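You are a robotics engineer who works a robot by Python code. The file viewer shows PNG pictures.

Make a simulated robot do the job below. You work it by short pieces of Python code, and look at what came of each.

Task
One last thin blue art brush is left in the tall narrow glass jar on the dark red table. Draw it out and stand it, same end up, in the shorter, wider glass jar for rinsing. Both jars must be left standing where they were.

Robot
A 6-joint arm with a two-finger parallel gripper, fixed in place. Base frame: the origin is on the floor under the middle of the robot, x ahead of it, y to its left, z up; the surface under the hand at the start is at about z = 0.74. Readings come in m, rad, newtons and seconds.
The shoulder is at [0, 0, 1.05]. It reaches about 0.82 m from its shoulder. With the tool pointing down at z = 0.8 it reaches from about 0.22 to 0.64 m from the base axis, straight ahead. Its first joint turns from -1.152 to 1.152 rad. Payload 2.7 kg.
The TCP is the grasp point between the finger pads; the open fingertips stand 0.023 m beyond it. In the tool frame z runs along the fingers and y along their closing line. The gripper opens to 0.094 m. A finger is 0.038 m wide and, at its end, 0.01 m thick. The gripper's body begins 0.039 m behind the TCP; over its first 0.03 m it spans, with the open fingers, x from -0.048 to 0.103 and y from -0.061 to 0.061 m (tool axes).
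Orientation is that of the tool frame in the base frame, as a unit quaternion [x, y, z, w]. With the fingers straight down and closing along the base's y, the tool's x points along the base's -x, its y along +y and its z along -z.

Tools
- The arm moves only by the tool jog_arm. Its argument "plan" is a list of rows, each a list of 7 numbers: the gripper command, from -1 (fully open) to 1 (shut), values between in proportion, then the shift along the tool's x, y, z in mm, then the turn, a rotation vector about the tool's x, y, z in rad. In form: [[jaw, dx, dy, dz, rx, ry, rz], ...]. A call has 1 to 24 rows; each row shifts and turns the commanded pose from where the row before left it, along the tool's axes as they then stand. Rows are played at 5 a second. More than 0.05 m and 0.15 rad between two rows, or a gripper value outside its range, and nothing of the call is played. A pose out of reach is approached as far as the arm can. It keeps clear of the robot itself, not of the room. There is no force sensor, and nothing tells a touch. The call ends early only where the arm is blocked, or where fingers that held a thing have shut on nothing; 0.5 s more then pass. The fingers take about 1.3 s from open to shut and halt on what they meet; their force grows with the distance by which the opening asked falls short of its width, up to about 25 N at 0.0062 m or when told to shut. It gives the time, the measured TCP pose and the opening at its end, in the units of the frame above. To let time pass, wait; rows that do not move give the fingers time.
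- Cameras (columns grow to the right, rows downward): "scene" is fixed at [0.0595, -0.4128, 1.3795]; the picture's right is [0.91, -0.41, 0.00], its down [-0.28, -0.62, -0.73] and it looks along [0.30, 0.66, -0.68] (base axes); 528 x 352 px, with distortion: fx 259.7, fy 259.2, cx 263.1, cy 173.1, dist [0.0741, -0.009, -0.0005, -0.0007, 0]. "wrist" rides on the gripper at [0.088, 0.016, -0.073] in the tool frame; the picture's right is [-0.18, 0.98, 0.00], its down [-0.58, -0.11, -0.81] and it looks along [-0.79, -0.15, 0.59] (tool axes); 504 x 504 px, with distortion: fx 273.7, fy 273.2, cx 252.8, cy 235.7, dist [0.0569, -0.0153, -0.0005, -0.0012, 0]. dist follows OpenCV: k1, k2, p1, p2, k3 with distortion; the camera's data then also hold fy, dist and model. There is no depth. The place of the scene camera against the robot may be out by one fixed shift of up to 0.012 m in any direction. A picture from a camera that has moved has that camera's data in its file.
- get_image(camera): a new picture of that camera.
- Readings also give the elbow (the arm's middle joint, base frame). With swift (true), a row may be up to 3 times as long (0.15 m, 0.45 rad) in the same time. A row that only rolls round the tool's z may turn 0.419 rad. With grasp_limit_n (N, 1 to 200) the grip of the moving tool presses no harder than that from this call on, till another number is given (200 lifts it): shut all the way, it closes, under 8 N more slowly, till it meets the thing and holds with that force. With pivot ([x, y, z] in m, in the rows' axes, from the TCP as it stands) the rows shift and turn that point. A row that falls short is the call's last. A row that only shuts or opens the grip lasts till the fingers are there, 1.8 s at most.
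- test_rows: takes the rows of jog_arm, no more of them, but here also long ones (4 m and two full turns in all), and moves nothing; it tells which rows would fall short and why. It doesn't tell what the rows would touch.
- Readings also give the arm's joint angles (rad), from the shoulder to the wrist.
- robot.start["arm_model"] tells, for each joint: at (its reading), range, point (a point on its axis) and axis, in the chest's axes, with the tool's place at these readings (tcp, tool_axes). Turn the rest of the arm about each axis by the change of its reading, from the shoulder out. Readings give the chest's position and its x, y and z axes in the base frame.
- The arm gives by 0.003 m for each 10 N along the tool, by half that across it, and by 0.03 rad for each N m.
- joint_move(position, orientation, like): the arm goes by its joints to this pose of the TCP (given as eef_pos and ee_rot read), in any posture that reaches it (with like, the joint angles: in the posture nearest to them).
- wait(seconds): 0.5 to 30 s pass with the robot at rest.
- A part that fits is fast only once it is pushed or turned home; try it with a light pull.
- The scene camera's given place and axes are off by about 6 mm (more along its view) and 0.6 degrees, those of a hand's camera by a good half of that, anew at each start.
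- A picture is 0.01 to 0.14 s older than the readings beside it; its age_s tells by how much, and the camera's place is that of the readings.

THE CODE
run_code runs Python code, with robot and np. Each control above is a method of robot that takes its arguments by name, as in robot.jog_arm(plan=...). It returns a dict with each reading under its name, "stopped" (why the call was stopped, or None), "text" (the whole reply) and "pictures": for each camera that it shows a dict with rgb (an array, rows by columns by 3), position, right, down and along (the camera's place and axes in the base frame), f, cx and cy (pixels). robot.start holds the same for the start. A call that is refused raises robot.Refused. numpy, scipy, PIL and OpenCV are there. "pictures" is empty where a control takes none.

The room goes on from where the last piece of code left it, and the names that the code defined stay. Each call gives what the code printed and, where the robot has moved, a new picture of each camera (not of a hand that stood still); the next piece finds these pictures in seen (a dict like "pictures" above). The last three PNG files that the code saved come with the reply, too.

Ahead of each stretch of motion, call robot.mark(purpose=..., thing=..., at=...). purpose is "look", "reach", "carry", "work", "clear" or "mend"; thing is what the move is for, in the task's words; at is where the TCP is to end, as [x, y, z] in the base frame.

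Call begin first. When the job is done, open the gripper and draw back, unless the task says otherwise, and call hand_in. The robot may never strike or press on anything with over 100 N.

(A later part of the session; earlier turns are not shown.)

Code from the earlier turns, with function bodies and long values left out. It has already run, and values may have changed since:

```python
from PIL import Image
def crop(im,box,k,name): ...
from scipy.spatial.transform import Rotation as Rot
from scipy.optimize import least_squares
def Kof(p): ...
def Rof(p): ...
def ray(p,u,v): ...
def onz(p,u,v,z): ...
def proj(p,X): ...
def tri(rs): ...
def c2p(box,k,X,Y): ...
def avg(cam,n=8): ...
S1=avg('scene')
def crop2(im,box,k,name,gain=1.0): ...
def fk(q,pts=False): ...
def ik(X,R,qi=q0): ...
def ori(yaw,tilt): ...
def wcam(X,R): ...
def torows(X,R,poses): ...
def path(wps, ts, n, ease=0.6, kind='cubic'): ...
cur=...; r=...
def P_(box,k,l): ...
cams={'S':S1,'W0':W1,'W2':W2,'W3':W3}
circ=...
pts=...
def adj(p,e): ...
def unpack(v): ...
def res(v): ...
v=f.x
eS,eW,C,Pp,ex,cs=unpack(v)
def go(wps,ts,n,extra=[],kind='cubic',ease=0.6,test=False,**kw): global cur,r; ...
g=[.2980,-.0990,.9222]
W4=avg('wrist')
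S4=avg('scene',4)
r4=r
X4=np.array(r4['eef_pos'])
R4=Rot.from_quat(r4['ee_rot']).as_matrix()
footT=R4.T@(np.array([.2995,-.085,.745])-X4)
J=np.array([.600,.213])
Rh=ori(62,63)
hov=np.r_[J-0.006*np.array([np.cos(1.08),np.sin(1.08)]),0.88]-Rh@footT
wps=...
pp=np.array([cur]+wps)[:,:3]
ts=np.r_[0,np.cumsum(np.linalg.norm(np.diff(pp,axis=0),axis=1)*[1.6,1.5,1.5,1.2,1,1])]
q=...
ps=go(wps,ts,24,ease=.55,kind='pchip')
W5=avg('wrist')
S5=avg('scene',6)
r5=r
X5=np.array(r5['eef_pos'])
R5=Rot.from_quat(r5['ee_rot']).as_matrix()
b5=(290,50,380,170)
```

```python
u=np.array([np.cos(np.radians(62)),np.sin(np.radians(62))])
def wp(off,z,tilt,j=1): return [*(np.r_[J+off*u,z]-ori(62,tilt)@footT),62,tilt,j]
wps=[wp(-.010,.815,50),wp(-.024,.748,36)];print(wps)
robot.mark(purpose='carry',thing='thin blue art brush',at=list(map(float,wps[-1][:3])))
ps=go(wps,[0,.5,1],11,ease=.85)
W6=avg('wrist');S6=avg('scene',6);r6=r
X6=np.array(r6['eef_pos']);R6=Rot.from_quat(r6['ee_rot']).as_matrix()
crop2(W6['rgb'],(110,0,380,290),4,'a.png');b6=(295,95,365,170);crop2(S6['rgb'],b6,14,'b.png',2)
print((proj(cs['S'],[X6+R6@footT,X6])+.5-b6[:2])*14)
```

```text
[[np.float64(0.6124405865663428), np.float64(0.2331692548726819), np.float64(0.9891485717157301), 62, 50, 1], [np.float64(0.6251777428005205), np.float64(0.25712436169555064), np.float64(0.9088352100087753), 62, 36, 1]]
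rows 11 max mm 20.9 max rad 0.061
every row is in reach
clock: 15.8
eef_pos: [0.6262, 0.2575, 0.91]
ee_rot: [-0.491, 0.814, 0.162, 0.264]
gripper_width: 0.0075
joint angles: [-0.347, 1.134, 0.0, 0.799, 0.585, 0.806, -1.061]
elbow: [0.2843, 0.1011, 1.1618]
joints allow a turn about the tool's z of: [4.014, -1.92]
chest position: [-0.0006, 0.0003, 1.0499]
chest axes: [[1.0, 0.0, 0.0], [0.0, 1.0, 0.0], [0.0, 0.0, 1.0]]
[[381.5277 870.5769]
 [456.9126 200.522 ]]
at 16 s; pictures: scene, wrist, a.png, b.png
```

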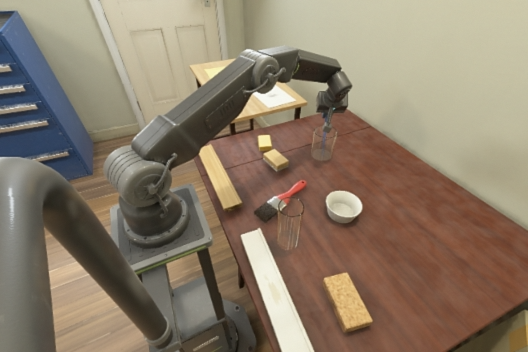

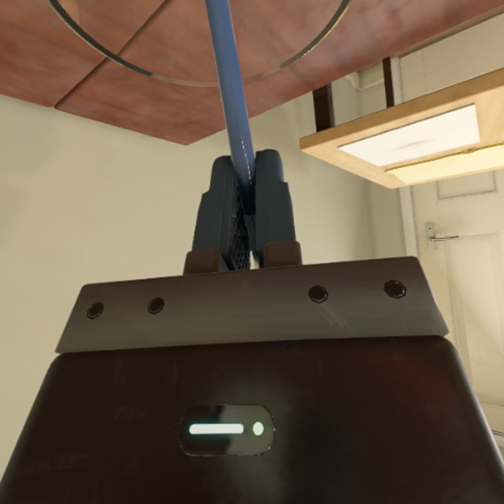

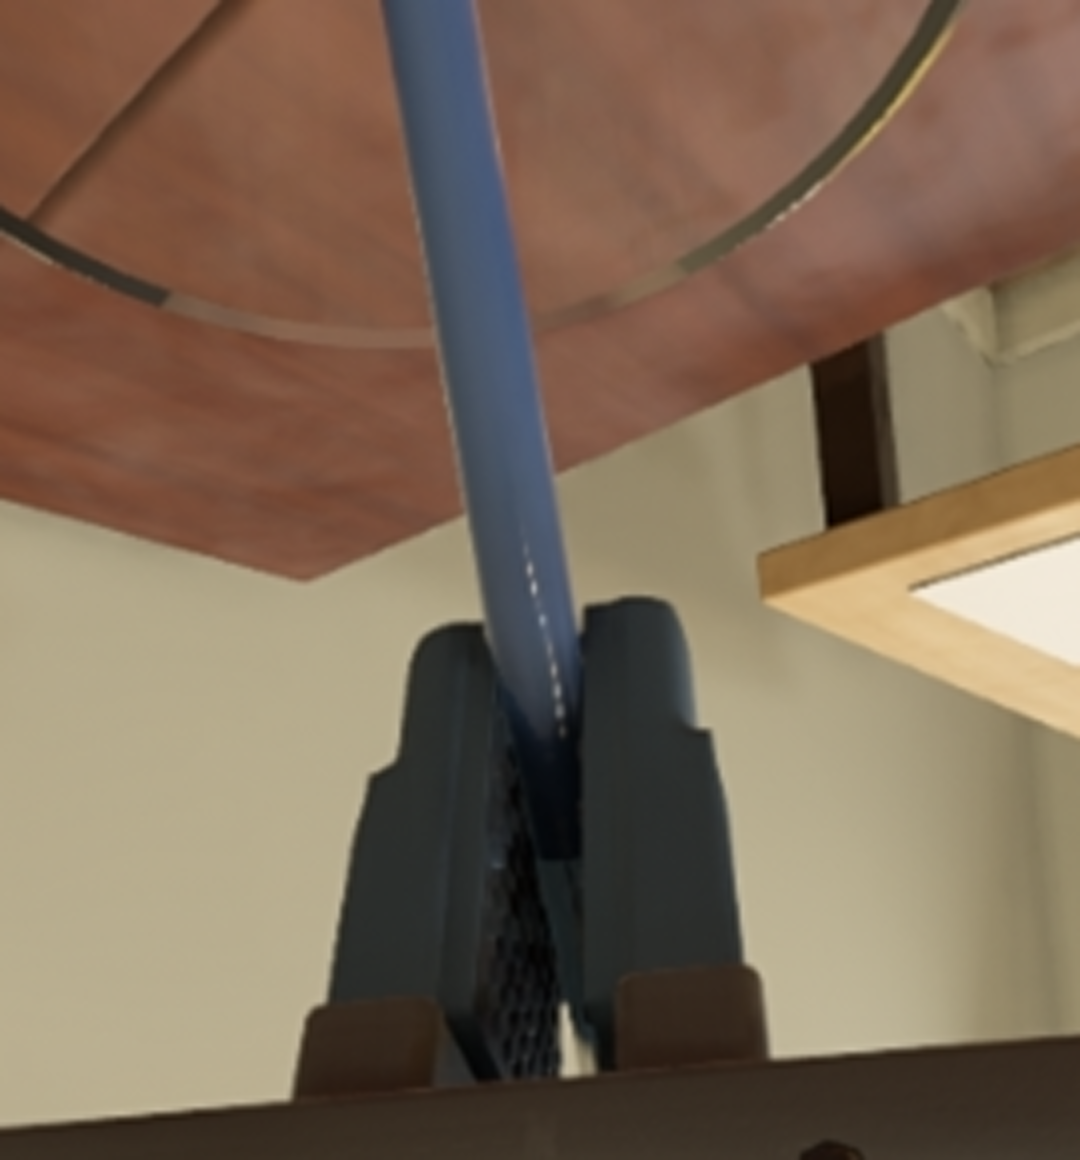

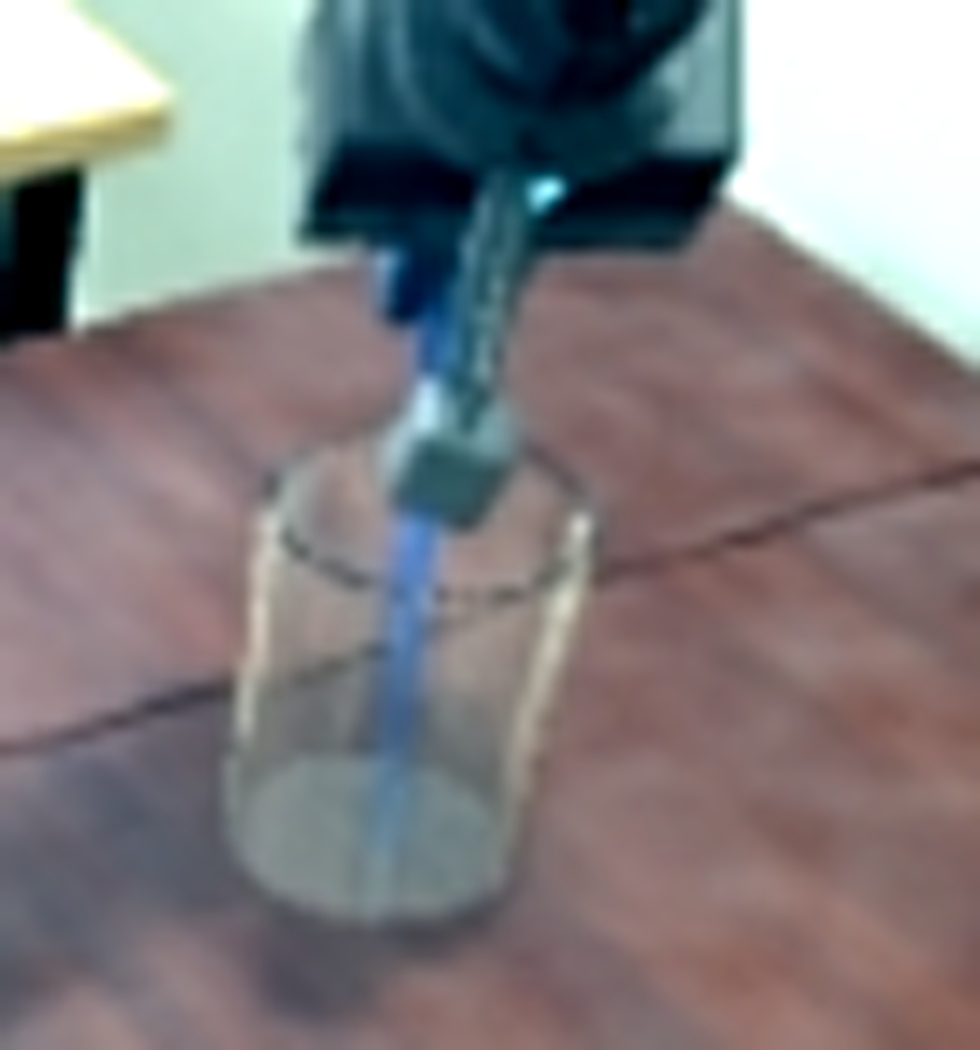

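```python
cams['W6']=W6
circ.append(('wide','W6',P_((110,0),4,[(10,224),(80,262),(160,297),(260,325),(370,339),(560,318),(690,265),(790,194),(880,104),(940,15)])+[(49.5,2),(72,26)]))
pts.append(('corner','W6',c2p((110,0),4,305,581)))
pts[-2]=('corner','S',c2p(b5,10,540,567))
f=least_squares(res,np.r_[v,np.zeros(6)],x_scale=.001,loss='soft_l1');v=f.x
eS,eW,C,Pp,ex,cs=unpack(v);print(f.cost,np.abs(f.fun).max());print(C,Pp,sep='\n')
foot=X6+R6@footT;fer=X6+R6@(R4.T@(Pp['fer']-X4));d=(fer-foot)/np.linalg.norm(fer-foot)
atrim=foot+d*(C['wide'][2]-foot[2])/d[2]
print(foot,foot[:2]-C['wide'][:2],atrim[:2]-C['wide'][:2],np.linalg.norm(atrim[:2]-C['wide'][:2]))
```

```text
20.724342667303254 2.8494485237739995
{'tall': array([ 0.2957, -0.07  ,  0.8898,  0.0308]), 'wide': array([0.6054, 0.2183, 0.8492, 0.0407]), 'bowl': array([ 0.4957, -0.0496,  0.7847,  0.0524]), 'tallb': array([ 0.2957, -0.07  ,  0.7443,  0.0318]), 'wideb': array([0.6054, 0.2183, 0.7398, 0.0369])}
{'tip': array([ 0.2986, -0.1002,  0.9778]), 'fer': array([ 0.2986, -0.0959,  0.918 ]), 'bri': array([ 0.2983, -0.0983,  0.9486]), 'hole': array([0.4512, 0.1051, 0.753 ]), 'corner': array([0.9256, 0.4933, 0.7372])}
[0.5896 0.1926 0.7491] [-0.0158 -0.0257] [0.0076 0.0159] 0.01758545615066673
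at 16 s; pictures: none, as the robot has not moved
```

```python
w=wp(-.022,.7435,30.5)
robot.mark(purpose='carry',thing='thin blue art brush',at=list(map(float,w[:3])))
go([w],[0,1],3,ease=.5)
robot.mark(purpose='clear',thing='thin blue art brush',at=list(map(float,w[:3])))
r=robot.jog_arm(plan=[[0.0,0,0,0,0,0,0]]);cur[5]=0.0;print(r['text'])
S7=avg('scene',6);crop2(S7['rgb'],b6,14,'b.png',2);
```

```text
rows 3 max mm 8.6 max rad 0.039
every row is in reach
clock: 16.6
eef_pos: [0.6328, 0.2713, 0.8975]
ee_rot: [-0.498, 0.826, 0.136, 0.226]
gripper_width: 0.0075
joint angles: [-0.387, 1.244, 0.0, 0.607, 0.426, 0.911, -0.897]
elbow: [0.2859, 0.1178, 1.1259]
joints allow a turn about the tool's z of: [3.84, -2.094]
chest position: [-0.0006, 0.0003, 1.0499]
chest axes: [[1.0, 0.0, 0.0], [0.0, 1.0, 0.0], [0.0, 0.0, 1.0]]
clock: 17.8
eef_pos: [0.6327, 0.2712, 0.8974]
ee_rot: [-0.498, 0.826, 0.136, 0.226]
gripper_width: 0.0467
joint angles: [-0.387, 1.243, 0.0, 0.609, 0.426, 0.909, -0.897]
elbow: [0.2859, 0.1178, 1.1259]
joints allow a turn about the tool's z of: [3.84, -2.094]
chest position: [-0.0006, 0.0003, 1.0499]
chest axes: [[1.0, 0.0, 0.0], [0.0, 1.0, 0.0], [0.0, 0.0, 1.0]]
at 18 s; pictures: scene, wrist, b.png
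```

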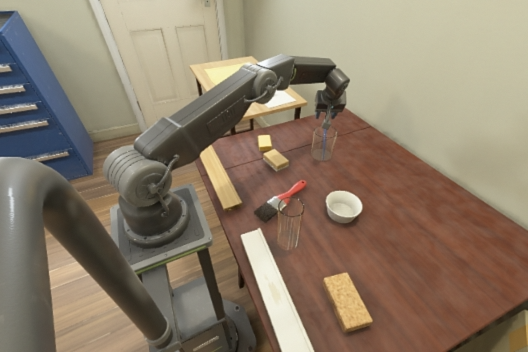

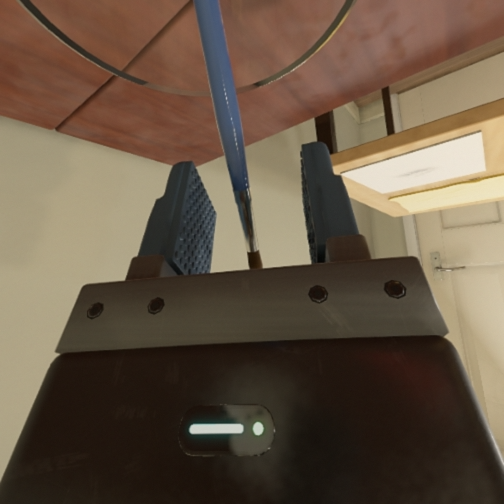

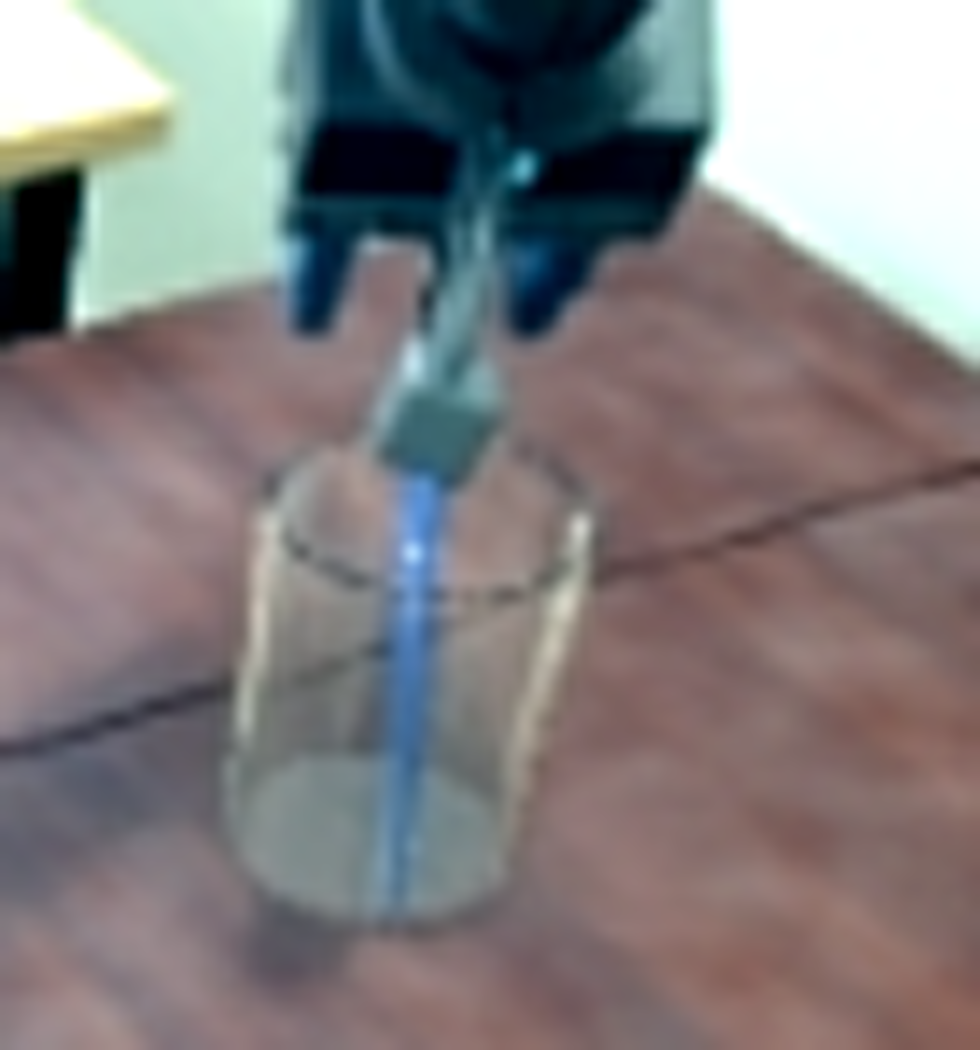

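```python
e=np.array(cur[:3])-0.15*ori(*cur[3:5])[:,2]
robot.mark(purpose='clear',thing='thin blue art brush',at=list(map(float,e)))
go([[*e,cur[3],cur[4],-1]],[0,1],7,ease=.8)
S8=avg('scene',6);W8=avg('wrist',6)
A=crop2(S1['rgb'],(240,90,380,260),5,'a.png');B=crop2(S8['rgb'],(240,90,380,260),5,'a.png');Image.fromarray(np.hstack([A,B])).save('a.png')
crop2(S8['rgb'],b6,14,'b.png',1.8);
```

```text
rows 7 max mm 29.8 max rad 0.0
every row is in reach
clock: 19.7
eef_pos: [0.599, 0.2057, 1.0256]
ee_rot: [-0.498, 0.826, 0.136, 0.227]
gripper_width: 0.094
joint angles: [-0.304, 0.843, 0.0, 0.967, 0.445, 0.983, -0.963]
elbow: [0.2466, 0.0743, 1.2388]
joints allow a turn about the tool's z of: [3.84, -1.92]
chest position: [-0.0006, 0.0003, 1.0499]
chest axes: [[1.0, 0.0, 0.0], [0.0, 1.0, 0.0], [0.0, 0.0, 1.0]]
at 20 s; pictures: scene, wrist, a.png, b.png
```

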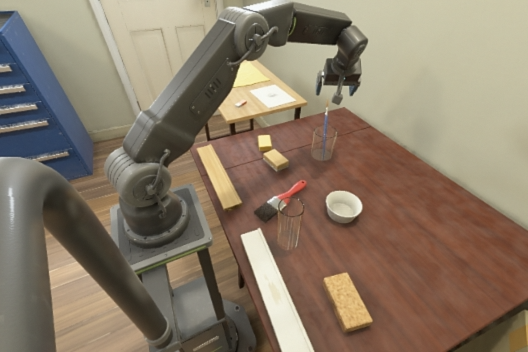

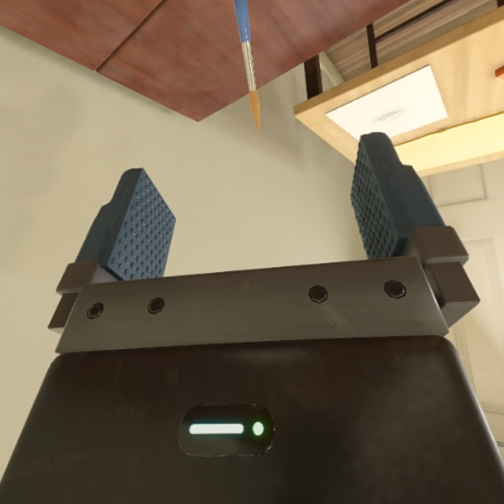

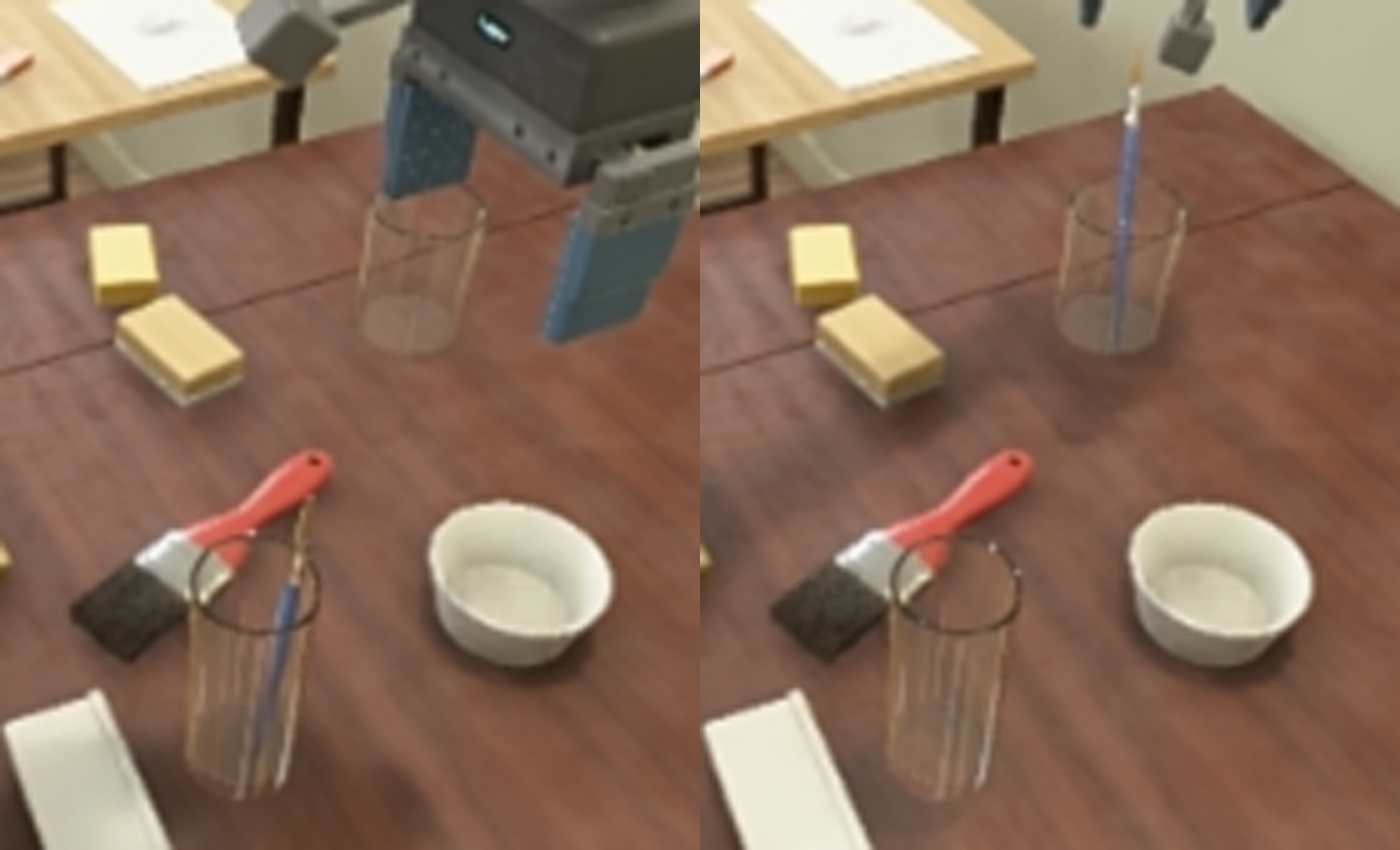

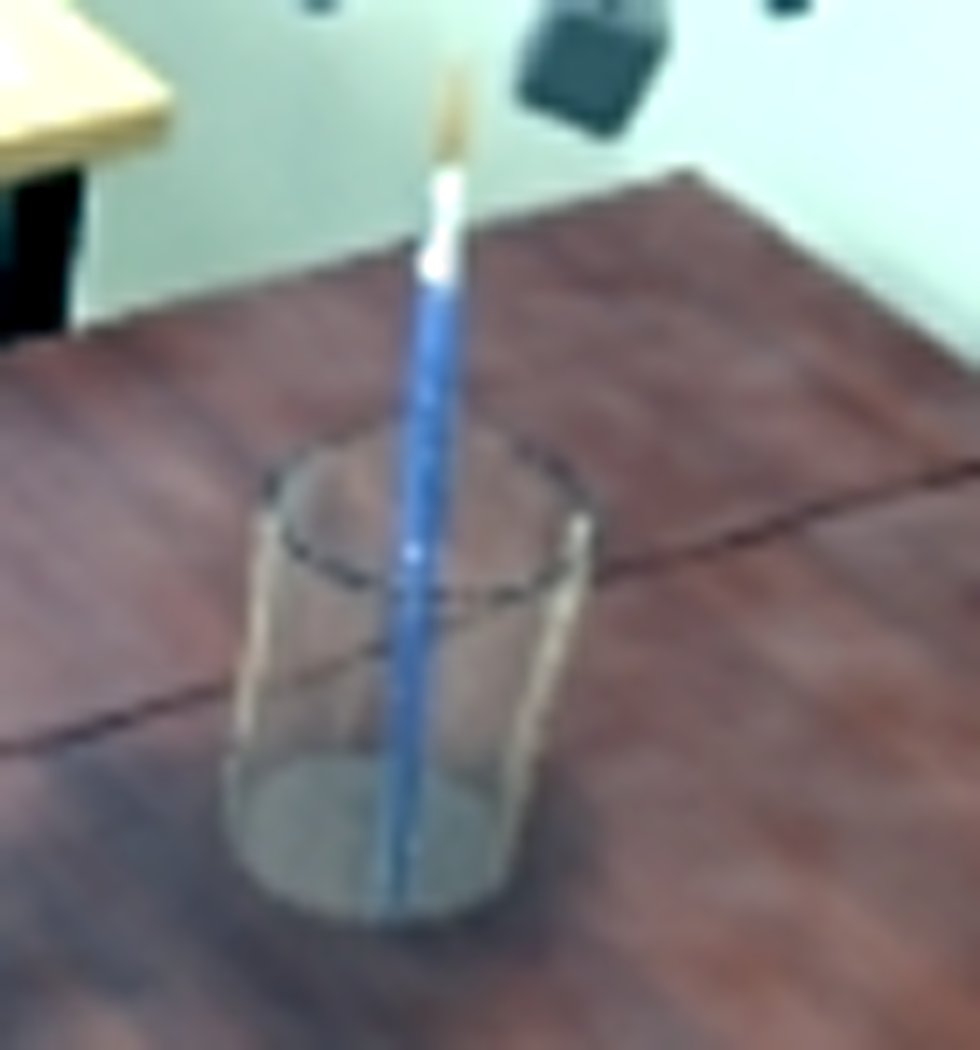

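Request:
hand_in()

```text
Handed in.
```

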